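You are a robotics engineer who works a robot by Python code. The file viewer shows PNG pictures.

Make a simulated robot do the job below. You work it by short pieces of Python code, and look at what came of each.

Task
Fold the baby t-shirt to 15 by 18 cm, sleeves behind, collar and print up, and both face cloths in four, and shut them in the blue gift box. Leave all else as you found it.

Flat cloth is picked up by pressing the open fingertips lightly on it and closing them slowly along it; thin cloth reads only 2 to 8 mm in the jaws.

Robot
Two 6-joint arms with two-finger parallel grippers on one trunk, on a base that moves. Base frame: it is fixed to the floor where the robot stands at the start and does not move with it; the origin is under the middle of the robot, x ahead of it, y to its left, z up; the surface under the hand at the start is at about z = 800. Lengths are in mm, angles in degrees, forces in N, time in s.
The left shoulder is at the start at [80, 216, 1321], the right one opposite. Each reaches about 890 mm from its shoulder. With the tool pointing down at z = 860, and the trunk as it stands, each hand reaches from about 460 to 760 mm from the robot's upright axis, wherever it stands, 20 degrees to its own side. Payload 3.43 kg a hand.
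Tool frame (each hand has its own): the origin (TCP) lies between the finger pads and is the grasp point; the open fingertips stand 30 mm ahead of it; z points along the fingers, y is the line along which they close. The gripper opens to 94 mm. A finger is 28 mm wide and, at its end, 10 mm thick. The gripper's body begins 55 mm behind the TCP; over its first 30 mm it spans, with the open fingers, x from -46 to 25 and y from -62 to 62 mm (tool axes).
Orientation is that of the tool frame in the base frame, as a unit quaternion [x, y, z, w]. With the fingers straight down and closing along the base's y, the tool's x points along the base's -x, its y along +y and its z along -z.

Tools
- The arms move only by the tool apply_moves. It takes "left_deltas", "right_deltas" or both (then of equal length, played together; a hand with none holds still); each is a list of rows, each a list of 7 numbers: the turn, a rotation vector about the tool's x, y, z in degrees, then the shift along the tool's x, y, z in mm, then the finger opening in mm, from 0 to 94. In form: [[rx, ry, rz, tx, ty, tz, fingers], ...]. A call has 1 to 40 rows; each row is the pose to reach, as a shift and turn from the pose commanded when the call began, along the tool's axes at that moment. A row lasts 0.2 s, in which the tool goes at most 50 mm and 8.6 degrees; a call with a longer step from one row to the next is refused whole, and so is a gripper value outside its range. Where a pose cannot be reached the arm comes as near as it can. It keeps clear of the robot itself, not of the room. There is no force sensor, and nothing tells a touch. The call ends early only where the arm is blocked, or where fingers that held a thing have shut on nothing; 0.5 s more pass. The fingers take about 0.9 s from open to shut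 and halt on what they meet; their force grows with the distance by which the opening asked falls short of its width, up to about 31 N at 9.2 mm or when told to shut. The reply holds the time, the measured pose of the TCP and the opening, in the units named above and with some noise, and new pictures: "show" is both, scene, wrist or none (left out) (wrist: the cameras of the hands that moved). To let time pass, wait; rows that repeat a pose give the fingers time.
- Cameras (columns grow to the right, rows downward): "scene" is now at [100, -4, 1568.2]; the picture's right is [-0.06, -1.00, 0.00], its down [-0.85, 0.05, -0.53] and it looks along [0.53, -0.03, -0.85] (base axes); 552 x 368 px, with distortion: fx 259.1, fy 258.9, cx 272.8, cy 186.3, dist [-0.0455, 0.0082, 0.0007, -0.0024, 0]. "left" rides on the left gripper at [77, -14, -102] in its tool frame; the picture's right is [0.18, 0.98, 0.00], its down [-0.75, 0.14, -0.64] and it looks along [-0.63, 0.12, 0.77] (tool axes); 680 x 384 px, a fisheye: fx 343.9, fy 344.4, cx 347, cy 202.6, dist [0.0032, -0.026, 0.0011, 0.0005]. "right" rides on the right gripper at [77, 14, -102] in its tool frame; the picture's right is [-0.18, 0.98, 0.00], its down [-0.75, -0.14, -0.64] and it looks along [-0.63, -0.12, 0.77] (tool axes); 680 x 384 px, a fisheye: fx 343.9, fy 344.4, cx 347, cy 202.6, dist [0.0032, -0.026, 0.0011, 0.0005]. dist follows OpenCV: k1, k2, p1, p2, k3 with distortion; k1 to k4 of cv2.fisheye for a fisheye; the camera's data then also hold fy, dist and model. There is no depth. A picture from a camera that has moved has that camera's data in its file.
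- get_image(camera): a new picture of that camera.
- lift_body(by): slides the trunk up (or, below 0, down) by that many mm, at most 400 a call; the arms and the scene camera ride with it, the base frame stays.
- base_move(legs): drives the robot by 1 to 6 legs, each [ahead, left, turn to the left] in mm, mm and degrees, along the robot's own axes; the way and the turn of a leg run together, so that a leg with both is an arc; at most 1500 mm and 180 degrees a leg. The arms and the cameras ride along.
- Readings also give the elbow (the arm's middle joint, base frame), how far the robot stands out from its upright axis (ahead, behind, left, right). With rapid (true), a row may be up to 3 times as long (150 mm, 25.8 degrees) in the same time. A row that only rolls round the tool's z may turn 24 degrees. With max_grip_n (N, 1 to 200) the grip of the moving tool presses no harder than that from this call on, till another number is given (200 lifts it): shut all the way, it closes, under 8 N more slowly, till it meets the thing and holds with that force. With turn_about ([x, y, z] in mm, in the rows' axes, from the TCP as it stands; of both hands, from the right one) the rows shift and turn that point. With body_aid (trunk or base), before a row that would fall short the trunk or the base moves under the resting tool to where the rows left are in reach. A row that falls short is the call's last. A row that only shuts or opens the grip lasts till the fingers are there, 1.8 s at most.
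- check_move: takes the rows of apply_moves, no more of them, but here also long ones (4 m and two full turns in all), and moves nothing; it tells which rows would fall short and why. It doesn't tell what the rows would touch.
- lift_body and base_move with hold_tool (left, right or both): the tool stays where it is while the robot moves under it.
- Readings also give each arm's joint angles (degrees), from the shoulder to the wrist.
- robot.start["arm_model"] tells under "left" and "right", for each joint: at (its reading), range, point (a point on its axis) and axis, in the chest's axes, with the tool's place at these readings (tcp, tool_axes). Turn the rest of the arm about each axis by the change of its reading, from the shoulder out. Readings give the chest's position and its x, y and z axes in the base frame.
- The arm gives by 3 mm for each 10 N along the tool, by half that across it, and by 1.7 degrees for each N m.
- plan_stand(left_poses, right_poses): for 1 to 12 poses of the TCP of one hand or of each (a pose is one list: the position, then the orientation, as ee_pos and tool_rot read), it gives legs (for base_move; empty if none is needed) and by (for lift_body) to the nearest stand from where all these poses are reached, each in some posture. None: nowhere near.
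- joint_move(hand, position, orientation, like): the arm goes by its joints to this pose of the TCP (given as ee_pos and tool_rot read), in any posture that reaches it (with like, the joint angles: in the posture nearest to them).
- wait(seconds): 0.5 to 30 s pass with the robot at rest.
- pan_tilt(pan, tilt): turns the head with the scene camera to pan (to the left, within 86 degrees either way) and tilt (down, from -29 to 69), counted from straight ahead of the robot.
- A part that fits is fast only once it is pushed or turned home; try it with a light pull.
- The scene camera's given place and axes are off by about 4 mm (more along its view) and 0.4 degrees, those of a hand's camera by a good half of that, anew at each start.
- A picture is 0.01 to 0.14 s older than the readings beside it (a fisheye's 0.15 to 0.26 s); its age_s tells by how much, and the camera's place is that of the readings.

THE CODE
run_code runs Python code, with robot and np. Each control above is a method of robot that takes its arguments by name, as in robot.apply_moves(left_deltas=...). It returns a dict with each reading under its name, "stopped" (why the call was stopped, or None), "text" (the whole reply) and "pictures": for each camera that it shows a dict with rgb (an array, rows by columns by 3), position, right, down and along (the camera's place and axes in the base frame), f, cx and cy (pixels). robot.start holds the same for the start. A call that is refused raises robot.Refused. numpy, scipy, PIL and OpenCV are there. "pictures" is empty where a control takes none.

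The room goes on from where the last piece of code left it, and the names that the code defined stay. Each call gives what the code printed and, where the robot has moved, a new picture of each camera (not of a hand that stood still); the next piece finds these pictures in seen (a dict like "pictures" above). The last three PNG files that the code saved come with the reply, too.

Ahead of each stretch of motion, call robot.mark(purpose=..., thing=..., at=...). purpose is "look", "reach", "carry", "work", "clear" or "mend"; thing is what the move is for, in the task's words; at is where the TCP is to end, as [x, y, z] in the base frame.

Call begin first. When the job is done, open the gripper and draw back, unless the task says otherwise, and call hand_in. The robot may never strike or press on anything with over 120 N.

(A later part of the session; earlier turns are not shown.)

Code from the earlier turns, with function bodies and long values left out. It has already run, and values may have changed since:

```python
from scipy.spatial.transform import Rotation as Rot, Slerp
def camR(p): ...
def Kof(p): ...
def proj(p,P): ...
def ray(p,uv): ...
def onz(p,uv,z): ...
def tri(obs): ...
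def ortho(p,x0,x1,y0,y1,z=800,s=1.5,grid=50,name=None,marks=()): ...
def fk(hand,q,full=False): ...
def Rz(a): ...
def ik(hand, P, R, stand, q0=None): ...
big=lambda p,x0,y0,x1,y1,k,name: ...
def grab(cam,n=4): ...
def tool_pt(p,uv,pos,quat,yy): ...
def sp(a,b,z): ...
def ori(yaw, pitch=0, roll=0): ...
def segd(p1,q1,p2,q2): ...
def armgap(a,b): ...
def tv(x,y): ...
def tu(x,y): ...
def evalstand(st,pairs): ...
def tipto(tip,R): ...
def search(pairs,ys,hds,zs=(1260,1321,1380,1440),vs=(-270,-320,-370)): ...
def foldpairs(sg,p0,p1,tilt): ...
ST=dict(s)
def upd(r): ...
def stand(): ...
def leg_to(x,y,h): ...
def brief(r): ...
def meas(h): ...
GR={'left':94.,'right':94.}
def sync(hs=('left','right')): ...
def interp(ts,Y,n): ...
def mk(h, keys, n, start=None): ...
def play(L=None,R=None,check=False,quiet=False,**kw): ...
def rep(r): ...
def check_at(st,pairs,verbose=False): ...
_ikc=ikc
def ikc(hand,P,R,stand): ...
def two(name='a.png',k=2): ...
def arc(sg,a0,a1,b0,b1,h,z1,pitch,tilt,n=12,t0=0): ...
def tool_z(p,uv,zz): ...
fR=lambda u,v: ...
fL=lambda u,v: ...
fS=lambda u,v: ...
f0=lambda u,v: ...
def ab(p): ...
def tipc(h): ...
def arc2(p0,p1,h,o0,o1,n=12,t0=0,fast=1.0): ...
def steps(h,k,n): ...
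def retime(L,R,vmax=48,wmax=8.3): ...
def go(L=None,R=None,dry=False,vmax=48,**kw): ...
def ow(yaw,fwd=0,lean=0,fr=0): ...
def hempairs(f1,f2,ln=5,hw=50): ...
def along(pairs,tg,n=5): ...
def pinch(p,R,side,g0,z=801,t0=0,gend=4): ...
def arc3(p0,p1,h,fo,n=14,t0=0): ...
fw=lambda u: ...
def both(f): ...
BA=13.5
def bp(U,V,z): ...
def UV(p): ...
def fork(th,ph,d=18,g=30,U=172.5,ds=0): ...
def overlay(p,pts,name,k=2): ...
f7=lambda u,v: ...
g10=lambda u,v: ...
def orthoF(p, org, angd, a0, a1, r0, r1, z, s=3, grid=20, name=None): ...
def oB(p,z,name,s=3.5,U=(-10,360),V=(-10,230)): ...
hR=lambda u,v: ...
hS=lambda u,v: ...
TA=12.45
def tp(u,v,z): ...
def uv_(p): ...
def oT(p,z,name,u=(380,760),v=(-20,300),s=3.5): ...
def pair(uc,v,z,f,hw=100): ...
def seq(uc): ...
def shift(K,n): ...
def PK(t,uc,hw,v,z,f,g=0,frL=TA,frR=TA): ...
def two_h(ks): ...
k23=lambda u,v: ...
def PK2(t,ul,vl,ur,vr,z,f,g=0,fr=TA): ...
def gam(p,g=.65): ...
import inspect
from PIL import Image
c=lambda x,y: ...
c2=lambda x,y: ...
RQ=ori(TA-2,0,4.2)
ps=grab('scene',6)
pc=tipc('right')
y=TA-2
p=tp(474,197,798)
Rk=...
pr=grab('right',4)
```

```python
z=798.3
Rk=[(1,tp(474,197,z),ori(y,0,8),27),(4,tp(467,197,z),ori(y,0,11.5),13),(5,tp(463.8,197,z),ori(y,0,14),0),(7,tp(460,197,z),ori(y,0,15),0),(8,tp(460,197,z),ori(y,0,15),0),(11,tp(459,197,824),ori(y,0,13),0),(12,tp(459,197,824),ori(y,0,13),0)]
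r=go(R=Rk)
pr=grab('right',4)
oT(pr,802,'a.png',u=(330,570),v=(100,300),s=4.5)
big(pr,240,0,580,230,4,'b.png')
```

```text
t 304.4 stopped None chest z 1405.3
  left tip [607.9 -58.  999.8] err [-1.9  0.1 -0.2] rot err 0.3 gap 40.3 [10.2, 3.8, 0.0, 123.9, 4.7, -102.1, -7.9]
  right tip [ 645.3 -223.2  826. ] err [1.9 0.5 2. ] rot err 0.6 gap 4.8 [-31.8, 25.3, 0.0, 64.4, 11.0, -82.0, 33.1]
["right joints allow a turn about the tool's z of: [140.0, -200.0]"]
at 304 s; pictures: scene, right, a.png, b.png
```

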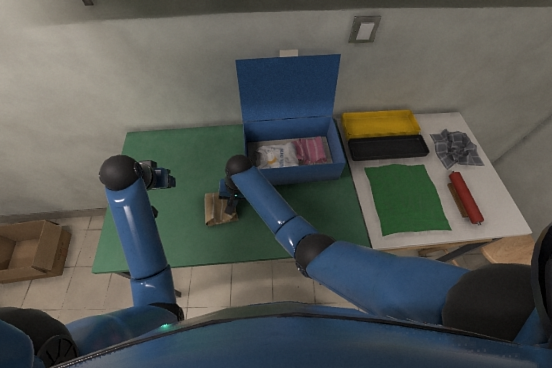

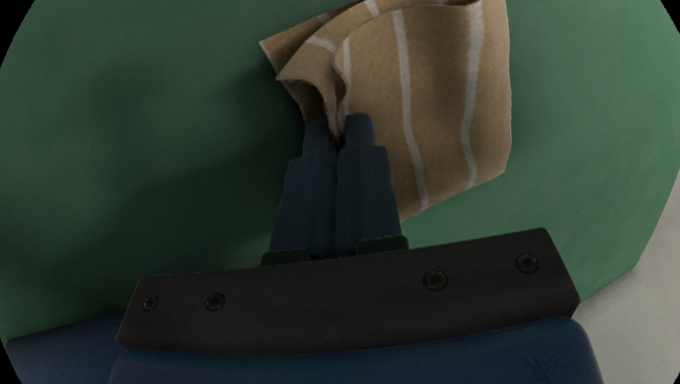

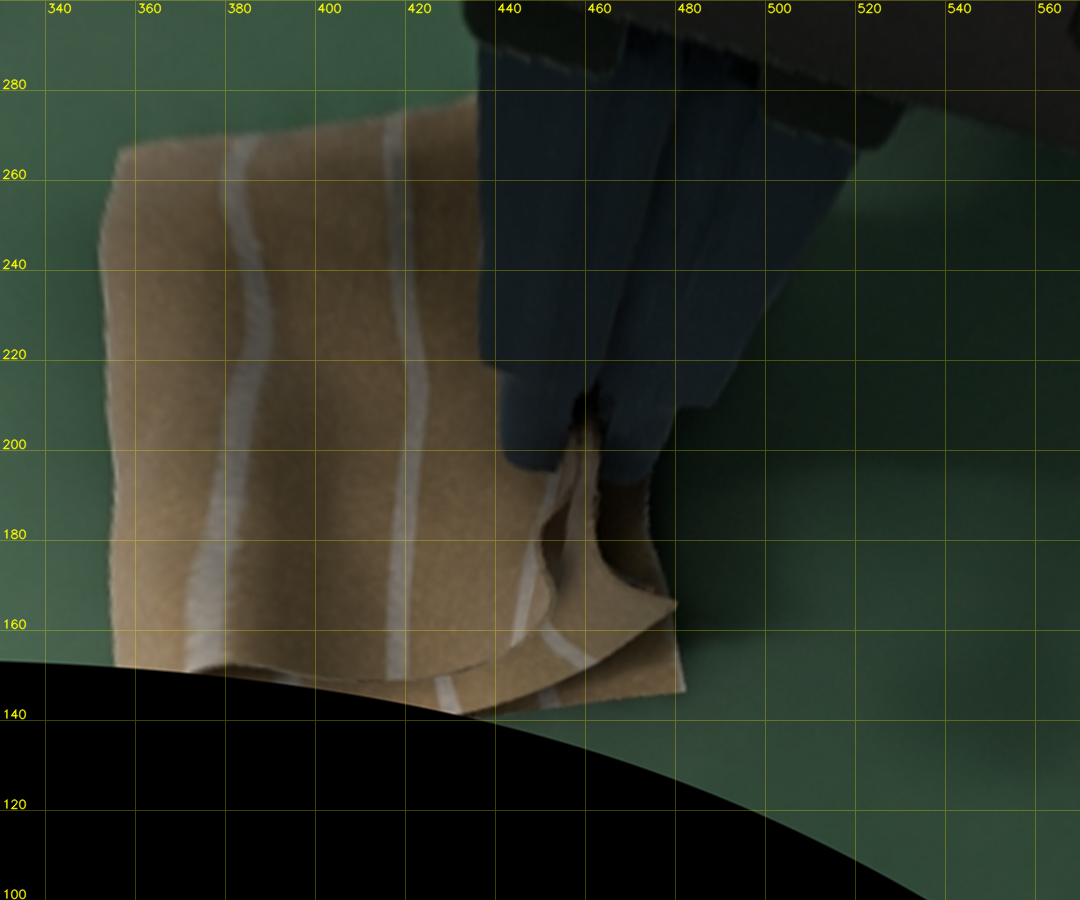

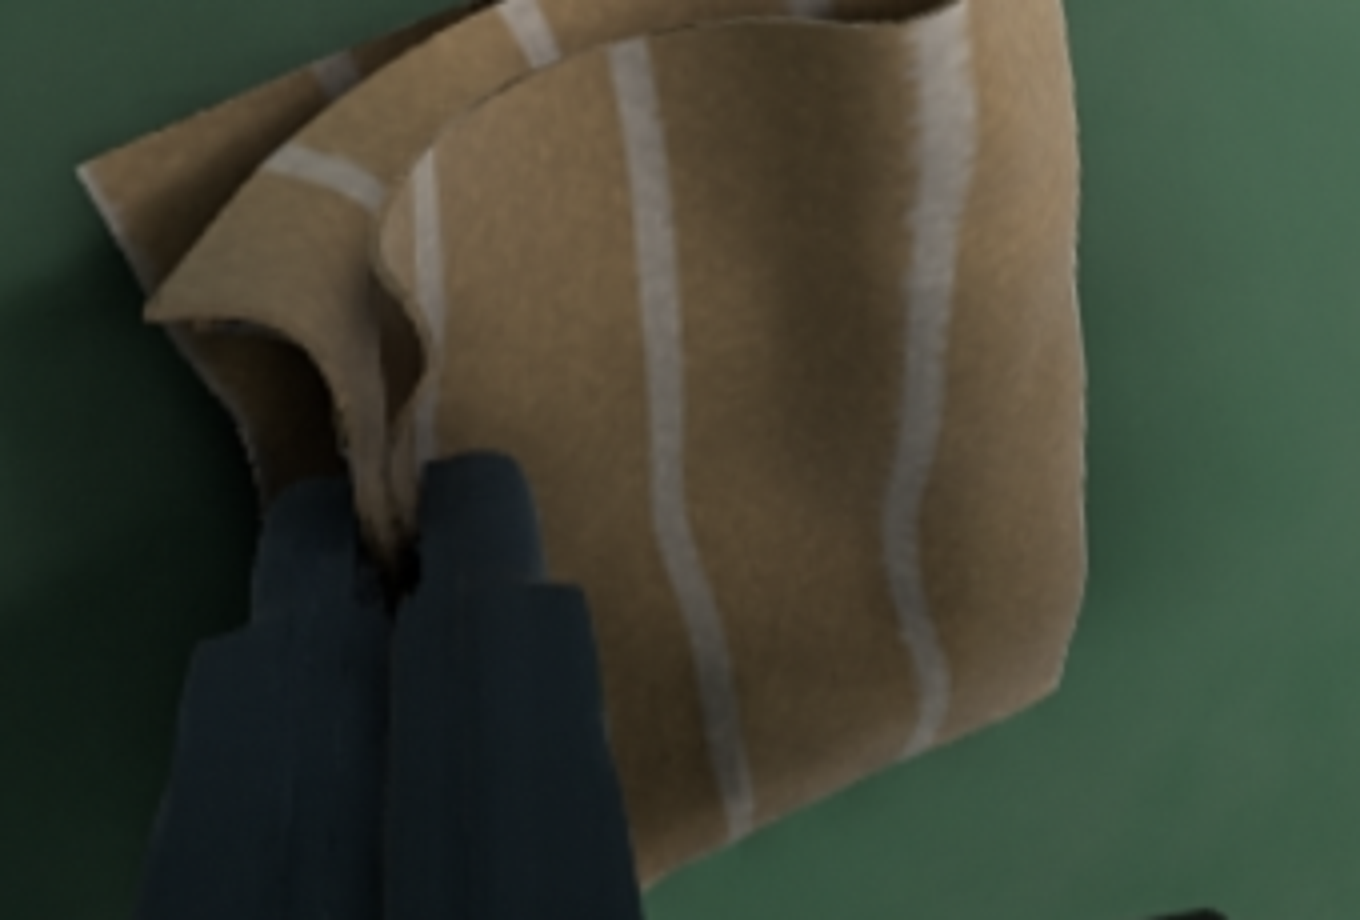

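```python
RC=ori(y,0,-6)
robot.mark(purpose='mend',thing='tan face cloth',at=list(map(float,tipto(tp(378,197,800),RC)[0])))
Rk=[(2,tp(461,197,809),ori(y,0,12),0),(3,tp(463,197,808),ori(y,0,9),16),(5,tp(474,197,807),ori(y,0,2),30),(8,tp(494,197,807.5),ori(y,0,-4),30),(10,tp(485,197,842),ori(y,0,-5),34),(13,tp(400,197,856),RC,40),(15,tp(380,197,850),RC,40)]
r=go(R=Rk)
pr=grab('right',4);ps=grab('scene',6)
oT(pr,810,'a.png',u=(310,550),v=(100,300),s=4.5)
oT(ps,810,'c.png',u=(310,550),v=(100,300),s=4.5)
Image.fromarray(pr['rgb']).resize((1360,768),Image.BICUBIC).save('b.png')
```

```text
right max step 36.6 3.7 margins [24, 23, 22, 22, 21, 21, 21, 20, 20, 19, 17, 13, 5, 0, -5]
gap [143, 145, 135, 125, 118, 115, 115, 114, 106, 95, 72, 36, 11, None, None]
right hand would fall short: row 14, 15 (row 14: the arm would meet the other arm; short by 14.0 mm and 0.0 degrees; the last pose is in reach with the trunk moved by -150.0 mm; with body_aid the robot looks for a place from which the rows are in reach)
Traceback (most recent call last):
  File "code120", line 4, in <module>
    r=go(R=Rk)
  File "code29", line 23, in go
    play(L,R,check=True);raise RuntimeError('short')
                         ^^^^^^^^^^^^^^^^^^^^^^^^^^^
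RuntimeError: short
at 304 s; pictures: scene
```

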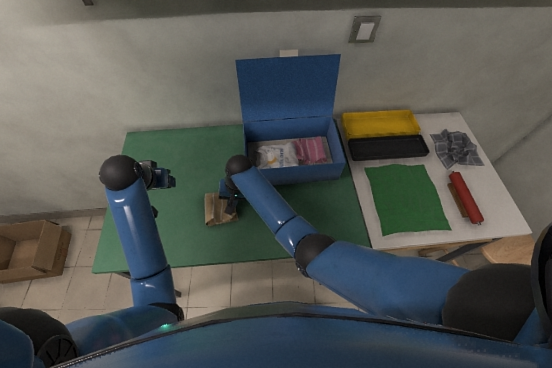

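```python
Lk=[(10,tp(165,190,1000),ori(TA+6,26,0),40)]
go(Lk,Rk,dry=True)
r=go(Lk,Rk)
pr=grab('right',4);ps=grab('scene',6)
oT(pr,810,'a.png',u=(310,550),v=(100,300),s=4.5)
oT(ps,810,'c.png',u=(310,550),v=(100,300),s=4.5)
Image.fromarray(pr['rgb']).resize((1360,768),Image.BICUBIC).save('b.png')
```

```text
left max step 18.4 0.9 margins [13, 13, 13, 12, 12, 12, 12, 13, 13, 13, 13, 13, 13, 13, 13]
right max step 36.6 3.7 margins [24, 23, 22, 22, 21, 21, 21, 20, 20, 19, 17, 13, 5, 0, -5]
gap [147, 157, 160, 166, 176, 191, 207, 219, 221, 215, 191, 154, 128, None, None]
every row is in reach
t 307.9 stopped None chest z 1403.9
  left tip [571.1  61.9 999.3] err [-2.   0.  -0.7] rot err 0.5 gap 40.3 [28.3, 8.0, 0.0, 118.8, 9.8, -102.4, -17.8]
  right tip [ 628.4 -146.2  852.6] err [2.1 0.4 2.6] rot err 0.3 gap 39.7 [-44.2, 56.8, 0.0, 11.9, -4.1, -72.9, 47.7]
["left joints allow a turn about the tool's z of: [150.0, -190.0]", "right joints allow a turn about the tool's z of: [120.0, -220.0]"]
at 308 s; pictures: scene, right, left, a.png, c.png, b.png
```

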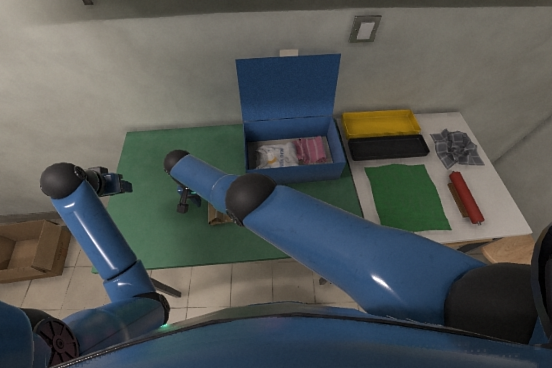

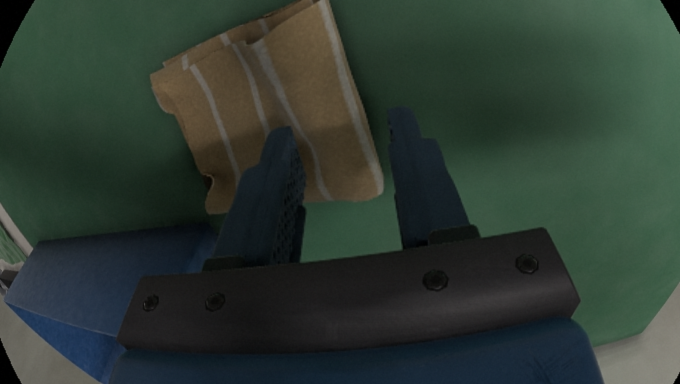

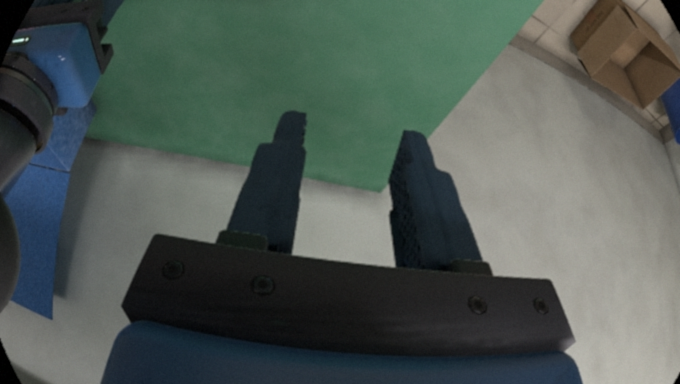

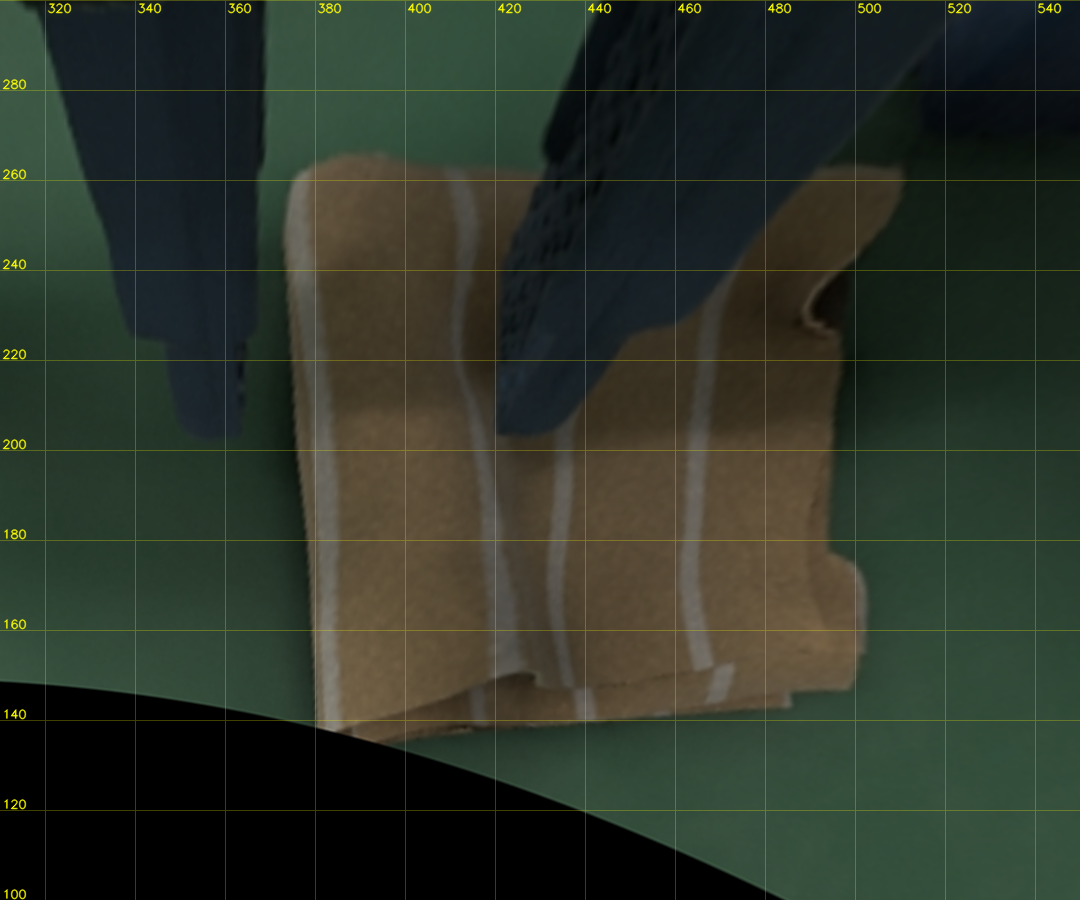

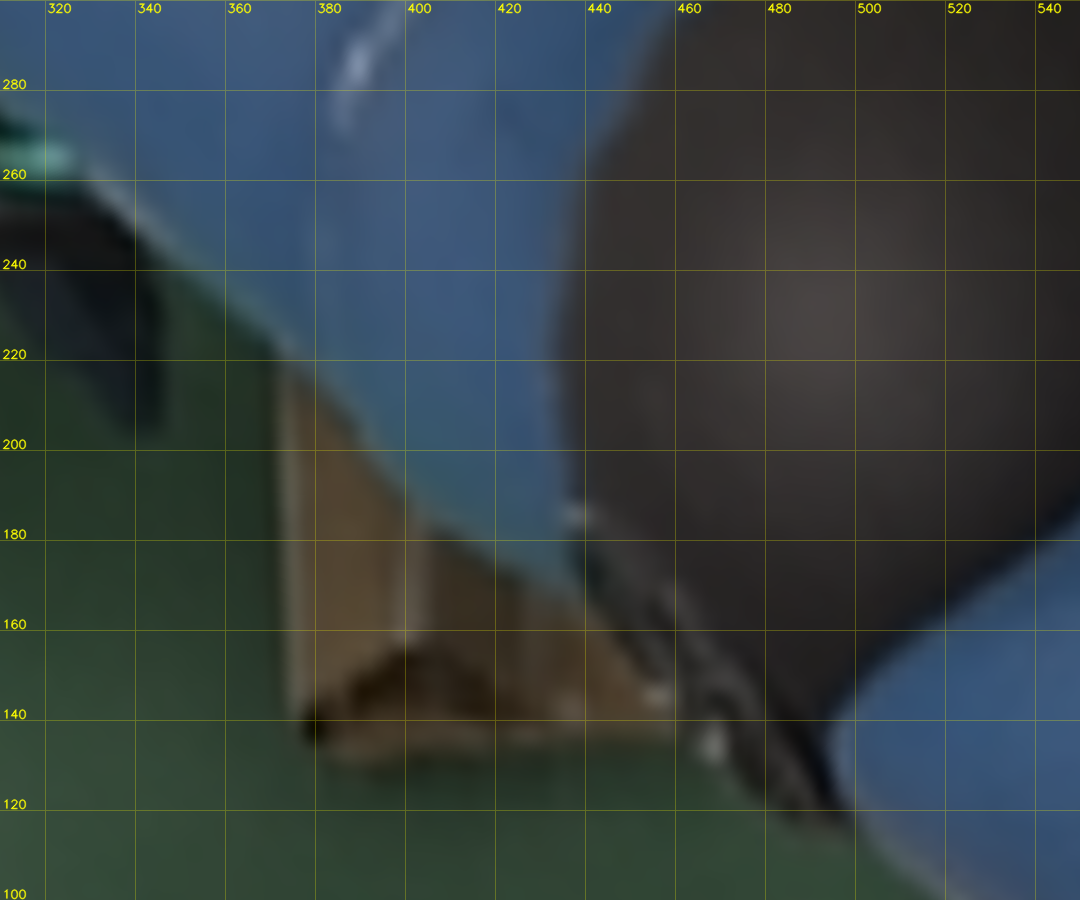

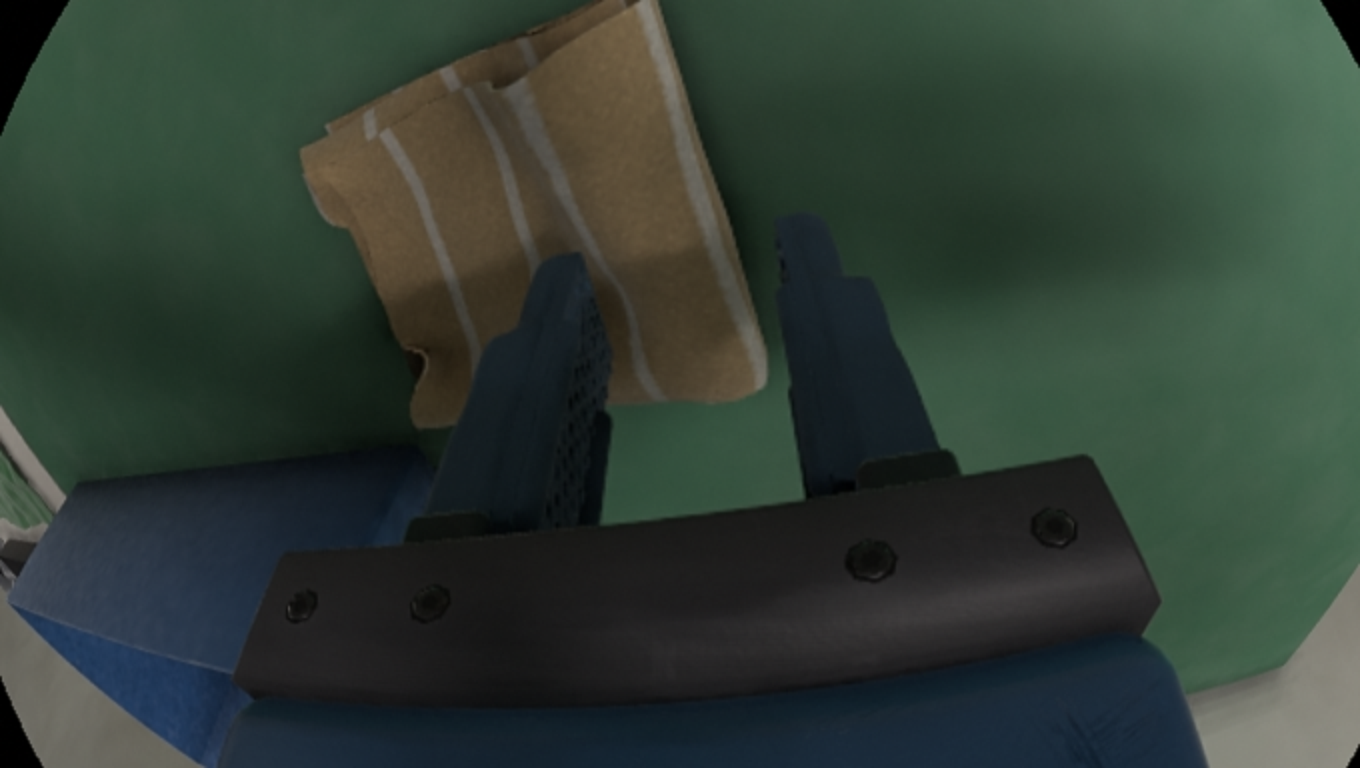

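```python
s0=stand();print(s0)
RC=ori(TA+2,0,-5)
for ch in(1404,1380,1360,1340,1320):
    st=(s0[0],s0[1],s0[2],ch);o=[]
    for u,v,z,R_ in[(387,197,799,RC),(405,197,799,RC),(430,197,900,ori(TA,8,-12)),(520,200,1040,ori(TA,22,-20)),(800,400,1040,ori(BA,12,-25)),(830,415,925,ori(BA,5,-25)),(765,415,835,ori(BA,3,-35))]:
        q,m,p=ikc('right',*tipto(tp(u,v,z),R_),st);o.append(None if q is None else (round(m),round(q[3])))
    print(ch,o)
for ch in(1300,1280,1255):
    st=(s0[0],s0[1],s0[2],ch);o=[]
    for u,v,z,R_ in[(830,415,925,ori(BA,5,-25)),(800,415,870,ori(BA,4,-30)),(765,415,835,ori(BA,3,-35)),(735,415,830,ori(BA,3,0))]:
        q,m,p=ikc('right',*tipto(tp(u,v,z),R_),st);o.append(None if q is None else (round(m),round(q[3])))
    print(ch,o)
```

```text
(164.9, -436.8, 12.3, 1403.9)
1404 [None, None, (11, 59), (-1, 97), (16, 66), None, None]
1380 [None, (1, 22), (11, 63), (-4, 98), (13, 68), (4, 29), None]
1360 [None, (6, 35), (10, 66), (-7, 100), (11, 69), (7, 36), None]
1340 [(6, 33), (11, 42), (7, 69), (-9, 101), (8, 71), (10, 41), None]
1320 [(10, 40), (13, 47), (4, 71), (-11, 101), (6, 72), (13, 45), None]
1300 [(16, 48), (2, 25), None, None]
1280 [(16, 50), (5, 33), None, (4, 29)]
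1255 [(13, 53), (9, 39), None, (7, 37)]
at 308 s; pictures: none, as the robot has not moved
```

```python
def ev(ch,pts,st0=s0):
    st=(st0[0],st0[1],st0[2],ch);o=[]
    for p_,R_ in pts:
        q,m,p=ikc('right',*tipto(p_,R_),st);o.append(None if q is None else (round(m),round(q[3]),round(q[5])))
    return o
pts=[(tp(387,197,799),RC),(tp(430,230,900),ori(TA,8,-8)),(tp(445,320,1000),ori(TA,14,-8)),(tp(470,380,1040),ori(BA,15,-10)),(bp(60,135,1040),ori(BA,15,-15)),(bp(200,140,1010),ori(BA,14,-20)),(bp(290,140,950),ori(BA,10,-25)),(bp(300,140,905),ori(BA,8,-25)),(bp(275,140,865),ori(BA,6,-28)),(bp(250,140,835),ori(BA,6,-28)),(bp(220,140,835),ori(BA,6,0))]
for ch in(1320,1300,1280,1260,1240):print(ch,ev(ch,pts))
```

```text
1320 [(10, 40, -89), (9, 67, -106), (9, 60, -106), (13, 44, -100), (12, 52, -103), (12, 62, -103), (20, 54, -95), (12, 44, -88), None, None, (1, 22, -74)]
1300 [(12, 46, -94), (6, 69, -109), (7, 61, -108), (13, 45, -102), (10, 53, -105), (10, 63, -105), (17, 56, -98), (15, 47, -92), (3, 27, -83), None, (5, 31, -81)]
1280 [(12, 50, -98), (3, 71, -112), (5, 62, -110), (11, 46, -104), (8, 53, -107), (8, 64, -107), (15, 58, -100), (18, 50, -95), (6, 34, -88), None, (8, 37, -85)]
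1260 [(12, 54, -101), (0, 72, -115), (3, 62, -112), (9, 46, -106), (7, 53, -108), (6, 65, -109), (12, 60, -103), (18, 52, -97), (9, 39, -91), (3, 27, -85), (11, 42, -89)]
1240 [(10, 57, -105), (-2, 74, -117), (1, 62, -114), (8, 45, -107), (5, 53, -110), (4, 65, -111), (10, 61, -105), (15, 54, -100), (12, 43, -94), (6, 34, -89), (14, 45, -93)]
at 308 s; pictures: none, as the robot has not moved
```

```python
r=upd(robot.lift_body(by=-149,hold_tool='right')); print(r['stopped']); sync(); print(stand(),uv_(tipc('left')),tipc('left')[2],uv_(tipc('right')),tipc('right')[2],GR)
pr=grab('right',4);ps=grab('scene',6)
oT(pr,810,'a.png',u=(310,550),v=(100,300),s=4.5)
```

```text
None
(164.9, -436.8, 12.3, 1397.0) [164.4 187.8] 990.8316617148345 [379.9 199.7] 852.2508632966269 {'left': 40.0, 'right': 40.0}
at 310 s; pictures: scene, left, a.png
```

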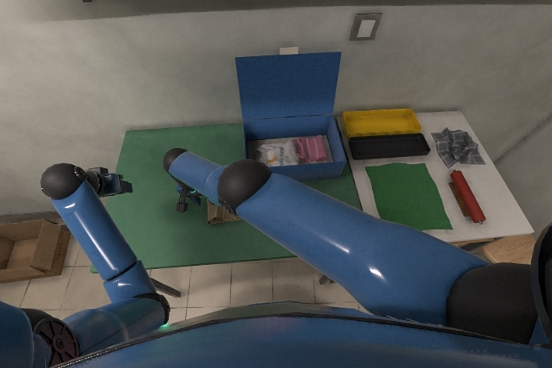

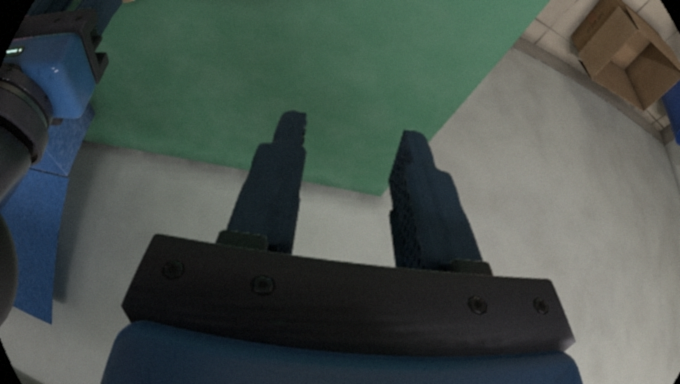

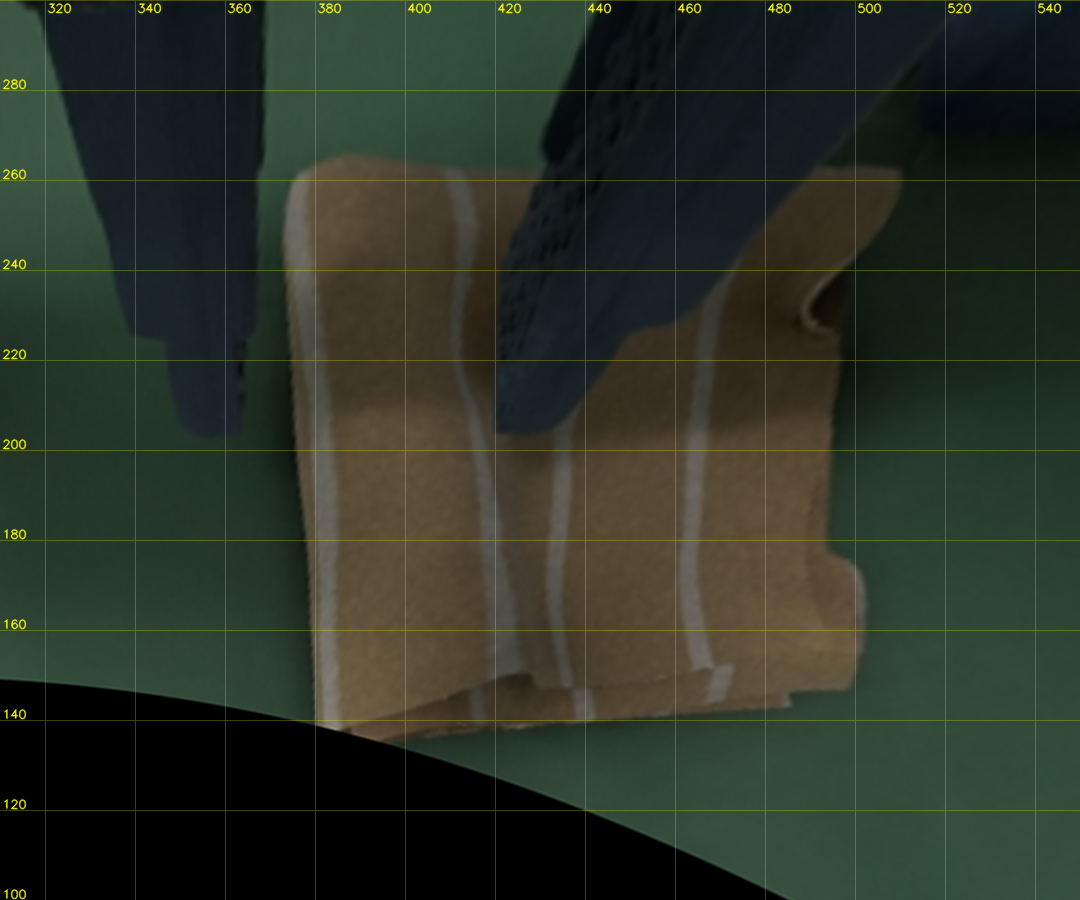

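```python
print(r['text'])
```

```text
clock: 309.8
left_ee_pos: [558.4, 57.8, 1017.8]
left_tool_rot: [-0.16, 0.961, 0.035, 0.222]
left_finger_gap: 40.3
left_joint angles: [28.4, 7.8, 0.0, 118.7, 9.8, -102.1, -17.8]
left_elbow: [263.0, -152.0, 1043.0]
right_ee_pos: [628.4, -143.0, 882.1]
right_tool_rot: [-0.09, 0.995, -0.05, 0.004]
right_finger_gap: 39.7
right_joint angles: [-44.2, 61.7, 0.0, 2.5, -4.2, -68.4, 48.0]
right_elbow: [476.0, -348.0, 1258.0]
right hand out of reach, approached as far as the arm can: row 1
trunk travel left (down, up): [-728.0, 112.0]
robot x, y, heading: [164.9, -436.8, 12.3]
stands out: [570.0, 410.0, 440.0, 340.0]
chest position: [166.6, -435.6, 1397.0]
chest axes: [[0.9766, 0.2151, -0.0003], [-0.2151, 0.9766, -0.0002], [0.0002, 0.0002, 1.0]]
head pan, tilt: [-5.1, 60.0]
at 310 s; pictures: none, as the robot has not moved
```

```python
r=go(R=[(2,tp(389,196,856),ori(TA+2,6,-4),40)])
r=upd(robot.lift_body(by=1255-stand()[3],hold_tool='right')); print([l for l in r['text'].split('\n') if 'reach' in l or 'right_joint' in l]); sync(); print(stand(),uv_(tipc('left')),tipc('left')[2],uv_(tipc('right')),tipc('right')[2],GR)
```

```text
right max step 6.4 3.9 margins [7, 10]
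gap [116, 122]
right hand would fall short: row 1, 2 (row 1: joint 3 at its end (1 is at the shoulder); short by 7.0 mm and 4.0 degrees; another posture of the arm reaches the last pose; with body_aid the robot looks for a place from which the rows are in reach)
Traceback (most recent call last):
  File "code126", line 1, in <module>
    r=go(R=[(2,tp(389,196,856),ori(TA+2,6,-4),40)])
  File "code29", line 23, in go
    play(L,R,check=True);raise RuntimeError('short')
                         ^^^^^^^^^^^^^^^^^^^^^^^^^^^
RuntimeError: short
at 310 s; pictures: scene
```

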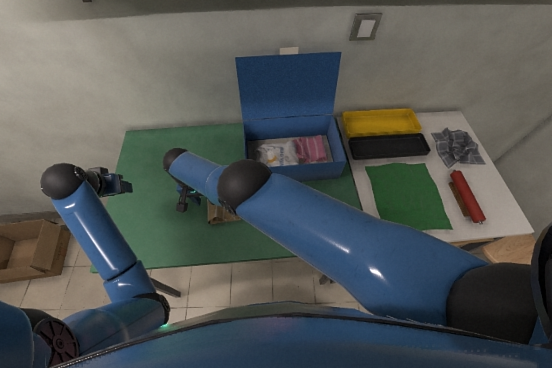

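```python
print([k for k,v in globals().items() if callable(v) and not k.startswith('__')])
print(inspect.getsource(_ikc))
P,R_=tipto(tp(389,197,866),ori(TA+2,2,-5))
q,m,p=ikc('right',P,R_,stand());print(np.round(q,1),m,ST['right_joint angles'])
```

```text
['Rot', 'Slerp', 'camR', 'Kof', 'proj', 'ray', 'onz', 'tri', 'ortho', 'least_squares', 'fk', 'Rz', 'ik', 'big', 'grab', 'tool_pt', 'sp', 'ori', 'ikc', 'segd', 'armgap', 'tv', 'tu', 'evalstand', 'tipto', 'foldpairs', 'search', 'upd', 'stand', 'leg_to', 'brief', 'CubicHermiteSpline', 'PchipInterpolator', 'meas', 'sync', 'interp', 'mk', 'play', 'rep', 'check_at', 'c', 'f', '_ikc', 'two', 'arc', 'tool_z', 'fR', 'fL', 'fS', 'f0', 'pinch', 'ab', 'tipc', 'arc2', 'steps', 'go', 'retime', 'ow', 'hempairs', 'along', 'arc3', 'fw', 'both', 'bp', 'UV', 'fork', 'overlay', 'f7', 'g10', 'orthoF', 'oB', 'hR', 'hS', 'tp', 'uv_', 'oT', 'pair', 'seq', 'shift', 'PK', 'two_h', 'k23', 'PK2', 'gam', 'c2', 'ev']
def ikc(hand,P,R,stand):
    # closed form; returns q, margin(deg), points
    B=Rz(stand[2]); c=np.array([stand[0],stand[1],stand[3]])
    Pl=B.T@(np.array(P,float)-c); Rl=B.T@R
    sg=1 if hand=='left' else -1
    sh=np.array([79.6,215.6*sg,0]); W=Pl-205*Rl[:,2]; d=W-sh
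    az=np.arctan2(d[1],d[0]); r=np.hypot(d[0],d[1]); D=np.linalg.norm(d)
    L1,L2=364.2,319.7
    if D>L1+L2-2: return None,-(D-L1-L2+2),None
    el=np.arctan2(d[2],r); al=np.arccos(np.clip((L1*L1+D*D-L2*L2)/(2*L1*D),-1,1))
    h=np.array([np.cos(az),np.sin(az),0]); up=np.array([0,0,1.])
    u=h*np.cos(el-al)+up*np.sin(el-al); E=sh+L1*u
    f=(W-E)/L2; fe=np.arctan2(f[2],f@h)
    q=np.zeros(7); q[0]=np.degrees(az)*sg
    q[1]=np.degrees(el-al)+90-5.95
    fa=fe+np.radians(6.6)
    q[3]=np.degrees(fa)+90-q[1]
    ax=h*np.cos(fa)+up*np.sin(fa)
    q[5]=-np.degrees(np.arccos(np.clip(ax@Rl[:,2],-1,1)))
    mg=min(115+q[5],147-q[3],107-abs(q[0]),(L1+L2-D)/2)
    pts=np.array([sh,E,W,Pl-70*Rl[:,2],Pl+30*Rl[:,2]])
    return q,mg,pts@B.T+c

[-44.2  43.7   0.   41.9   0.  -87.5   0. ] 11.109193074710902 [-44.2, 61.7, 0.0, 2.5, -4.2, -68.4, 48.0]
at 310 s; pictures: none, as the robot has not moved
```

```python
robot.mark(purpose='mend',thing='tan face cloth',at=list(map(float,P)))
r=upd(robot.joint_move(hand='right',position=list(map(float,P)),orientation=list(map(float,Rot.from_matrix(R_).as_quat())),like=[-44.2,43.7,0,41.9,-3,-87.5,46]))
sync();print(r['stopped'],ST['right_joint angles'],uv_(tipc('right')),tipc('right')[2])
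if ST['right_joint angles'][3]>25:
    robot.mark(purpose='reach',thing='tan face cloth',at=list(map(float,tipto(tp(387,197,799),RC)[0])))
    r=upd(robot.lift_body(by=1255-stand()[3],hold_tool='right')); print([l for l in r['text'].split('\n') if 'reach' in l or 'right_joint' in l]); sync(); print(stand(),uv_(tipc('left')),tipc('left')[2],uv_(tipc('right')),tipc('right')[2],GR)
pr=grab('right',4)
oT(pr,810,'a.png',u=(310,550),v=(100,300),s=4.5)
```

```text
None [-44.1, 42.8, 0.0, 44.0, -4.9, -88.6, 42.2] [388.9 196.8] 866.4202741410596
['right_joint angles: [-44.1, 44.2, 0.0, 66.7, -5.4, -112.7, 40.0]']
(164.9, -436.9, 12.3, 1255.5) [164.  188.3] 850.6316617148345 [388.5 197.4] 866.3250032490448 {'left': 40.0, 'right': 40.0}
at 314 s; pictures: scene, right, left, a.png
```

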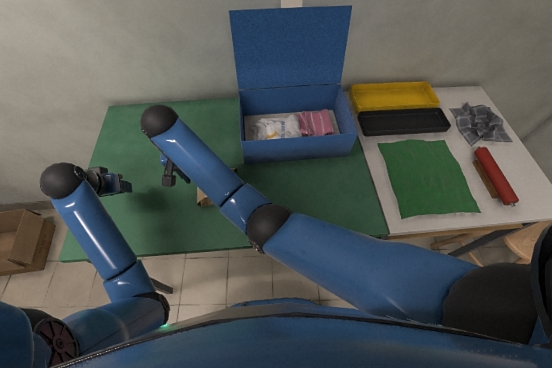

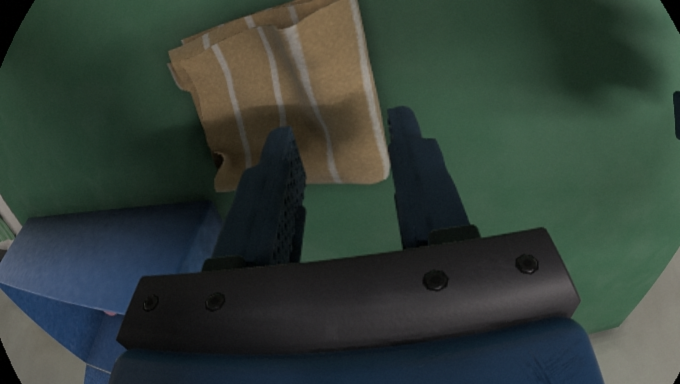

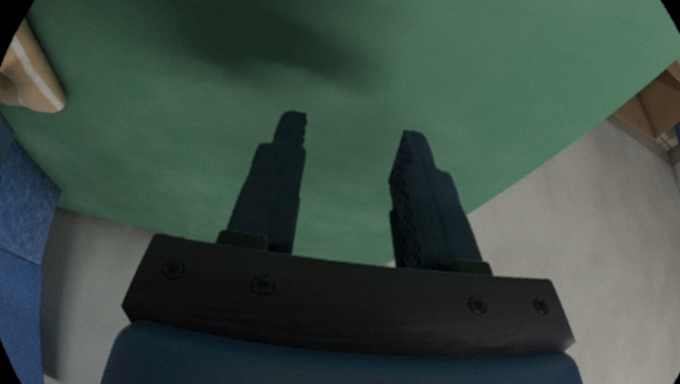

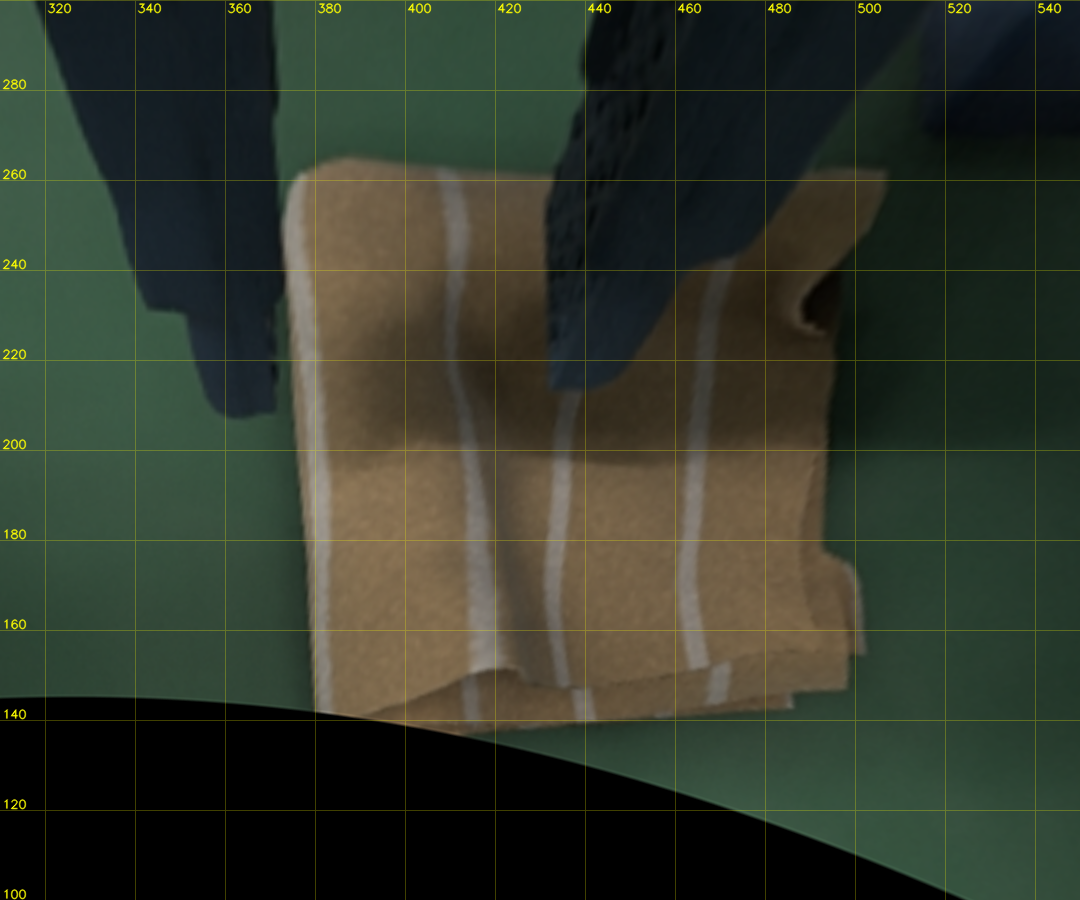

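```python
p=tp(388,198,800)
r=go(R=[(3,tp(388,198,826),RC,40),(6,p,RC,40)])
pr=grab('right',4)
oT(pr,805,'a.png',u=(310,550),v=(100,300),s=4.5)
```

```text
t 315.7 stopped None chest z 1255.9
  left tip [570.5  61.6 850.9] err [-0.8 -0.9  0.3] rot err 0.2 gap 40.3 [28.4, 7.9, 0.0, 118.7, 9.8, -102.1, -17.8]
  right tip [ 629.2 -154.9  802.7] err [ 0.2 -0.7  2.7] rot err 0.1 gap 39.4 [-43.6, 43.8, 0.0, 55.8, -3.9, -102.9, 40.8]
["right joints allow a turn about the tool's z of: [130.0, -210.0]"]
at 316 s; pictures: scene, right, a.png
```

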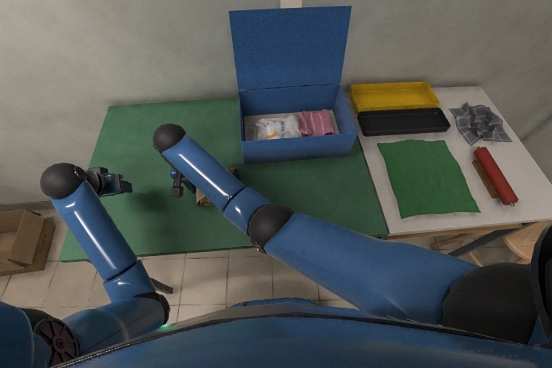

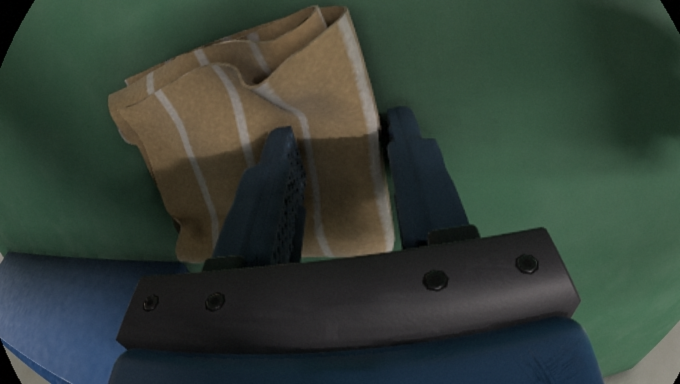

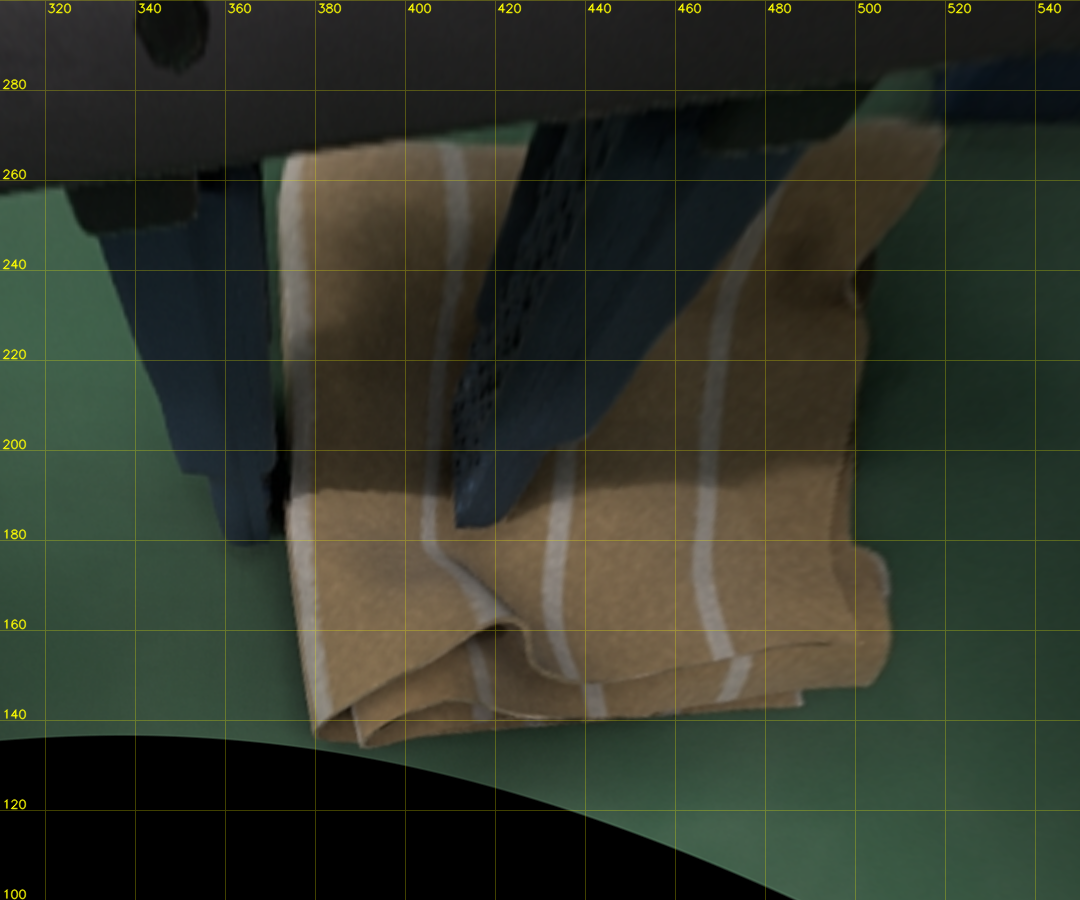

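```python
z=799.5;y=TA+2
Rk=[(1,tp(388,198,z),ori(y,0,-5.5),33),(4,tp(397.5,198.3,z),ori(y,0,-8),13),(5,tp(401,198.4,z),ori(y,0,-9),0),(7,tp(405,198.5,z),ori(y,0,-10),0),(8,tp(405,198.5,z),ori(y,0,-10),0),(12,tp(412,200,845),ori(y,3,-12),0),(13,tp(412,200,845),ori(y,3,-12),0)]
r=go(R=Rk)
pr=grab('right',4);pl=grab('left',4)
oT(pr,805,'a.png',u=(310,550),v=(100,300),s=4.5)
big(pr,120,0,460,280,4,'b.png')
big(pl,0,0,200,200,4,'c.png')
```

```text
t 318.4 stopped None chest z 1255.7
  left tip [571.   61.7 849.9] err [-0.3 -0.8 -0.7] rot err 0.0 gap 40.3 [28.3, 7.8, 0.0, 118.8, 9.8, -102.1, -17.8]
  right tip [ 636.  -177.9  844.9] err [-0.2 -0.7 -0.1] rot err 0.2 gap 3.4 [-44.6, 43.3, 0.0, 63.7, -11.7, -112.4, 38.4]
["right joints allow a turn about the tool's z of: [130.0, -210.0]"]
at 318 s; pictures: scene, right, a.png, b.png, c.png
```

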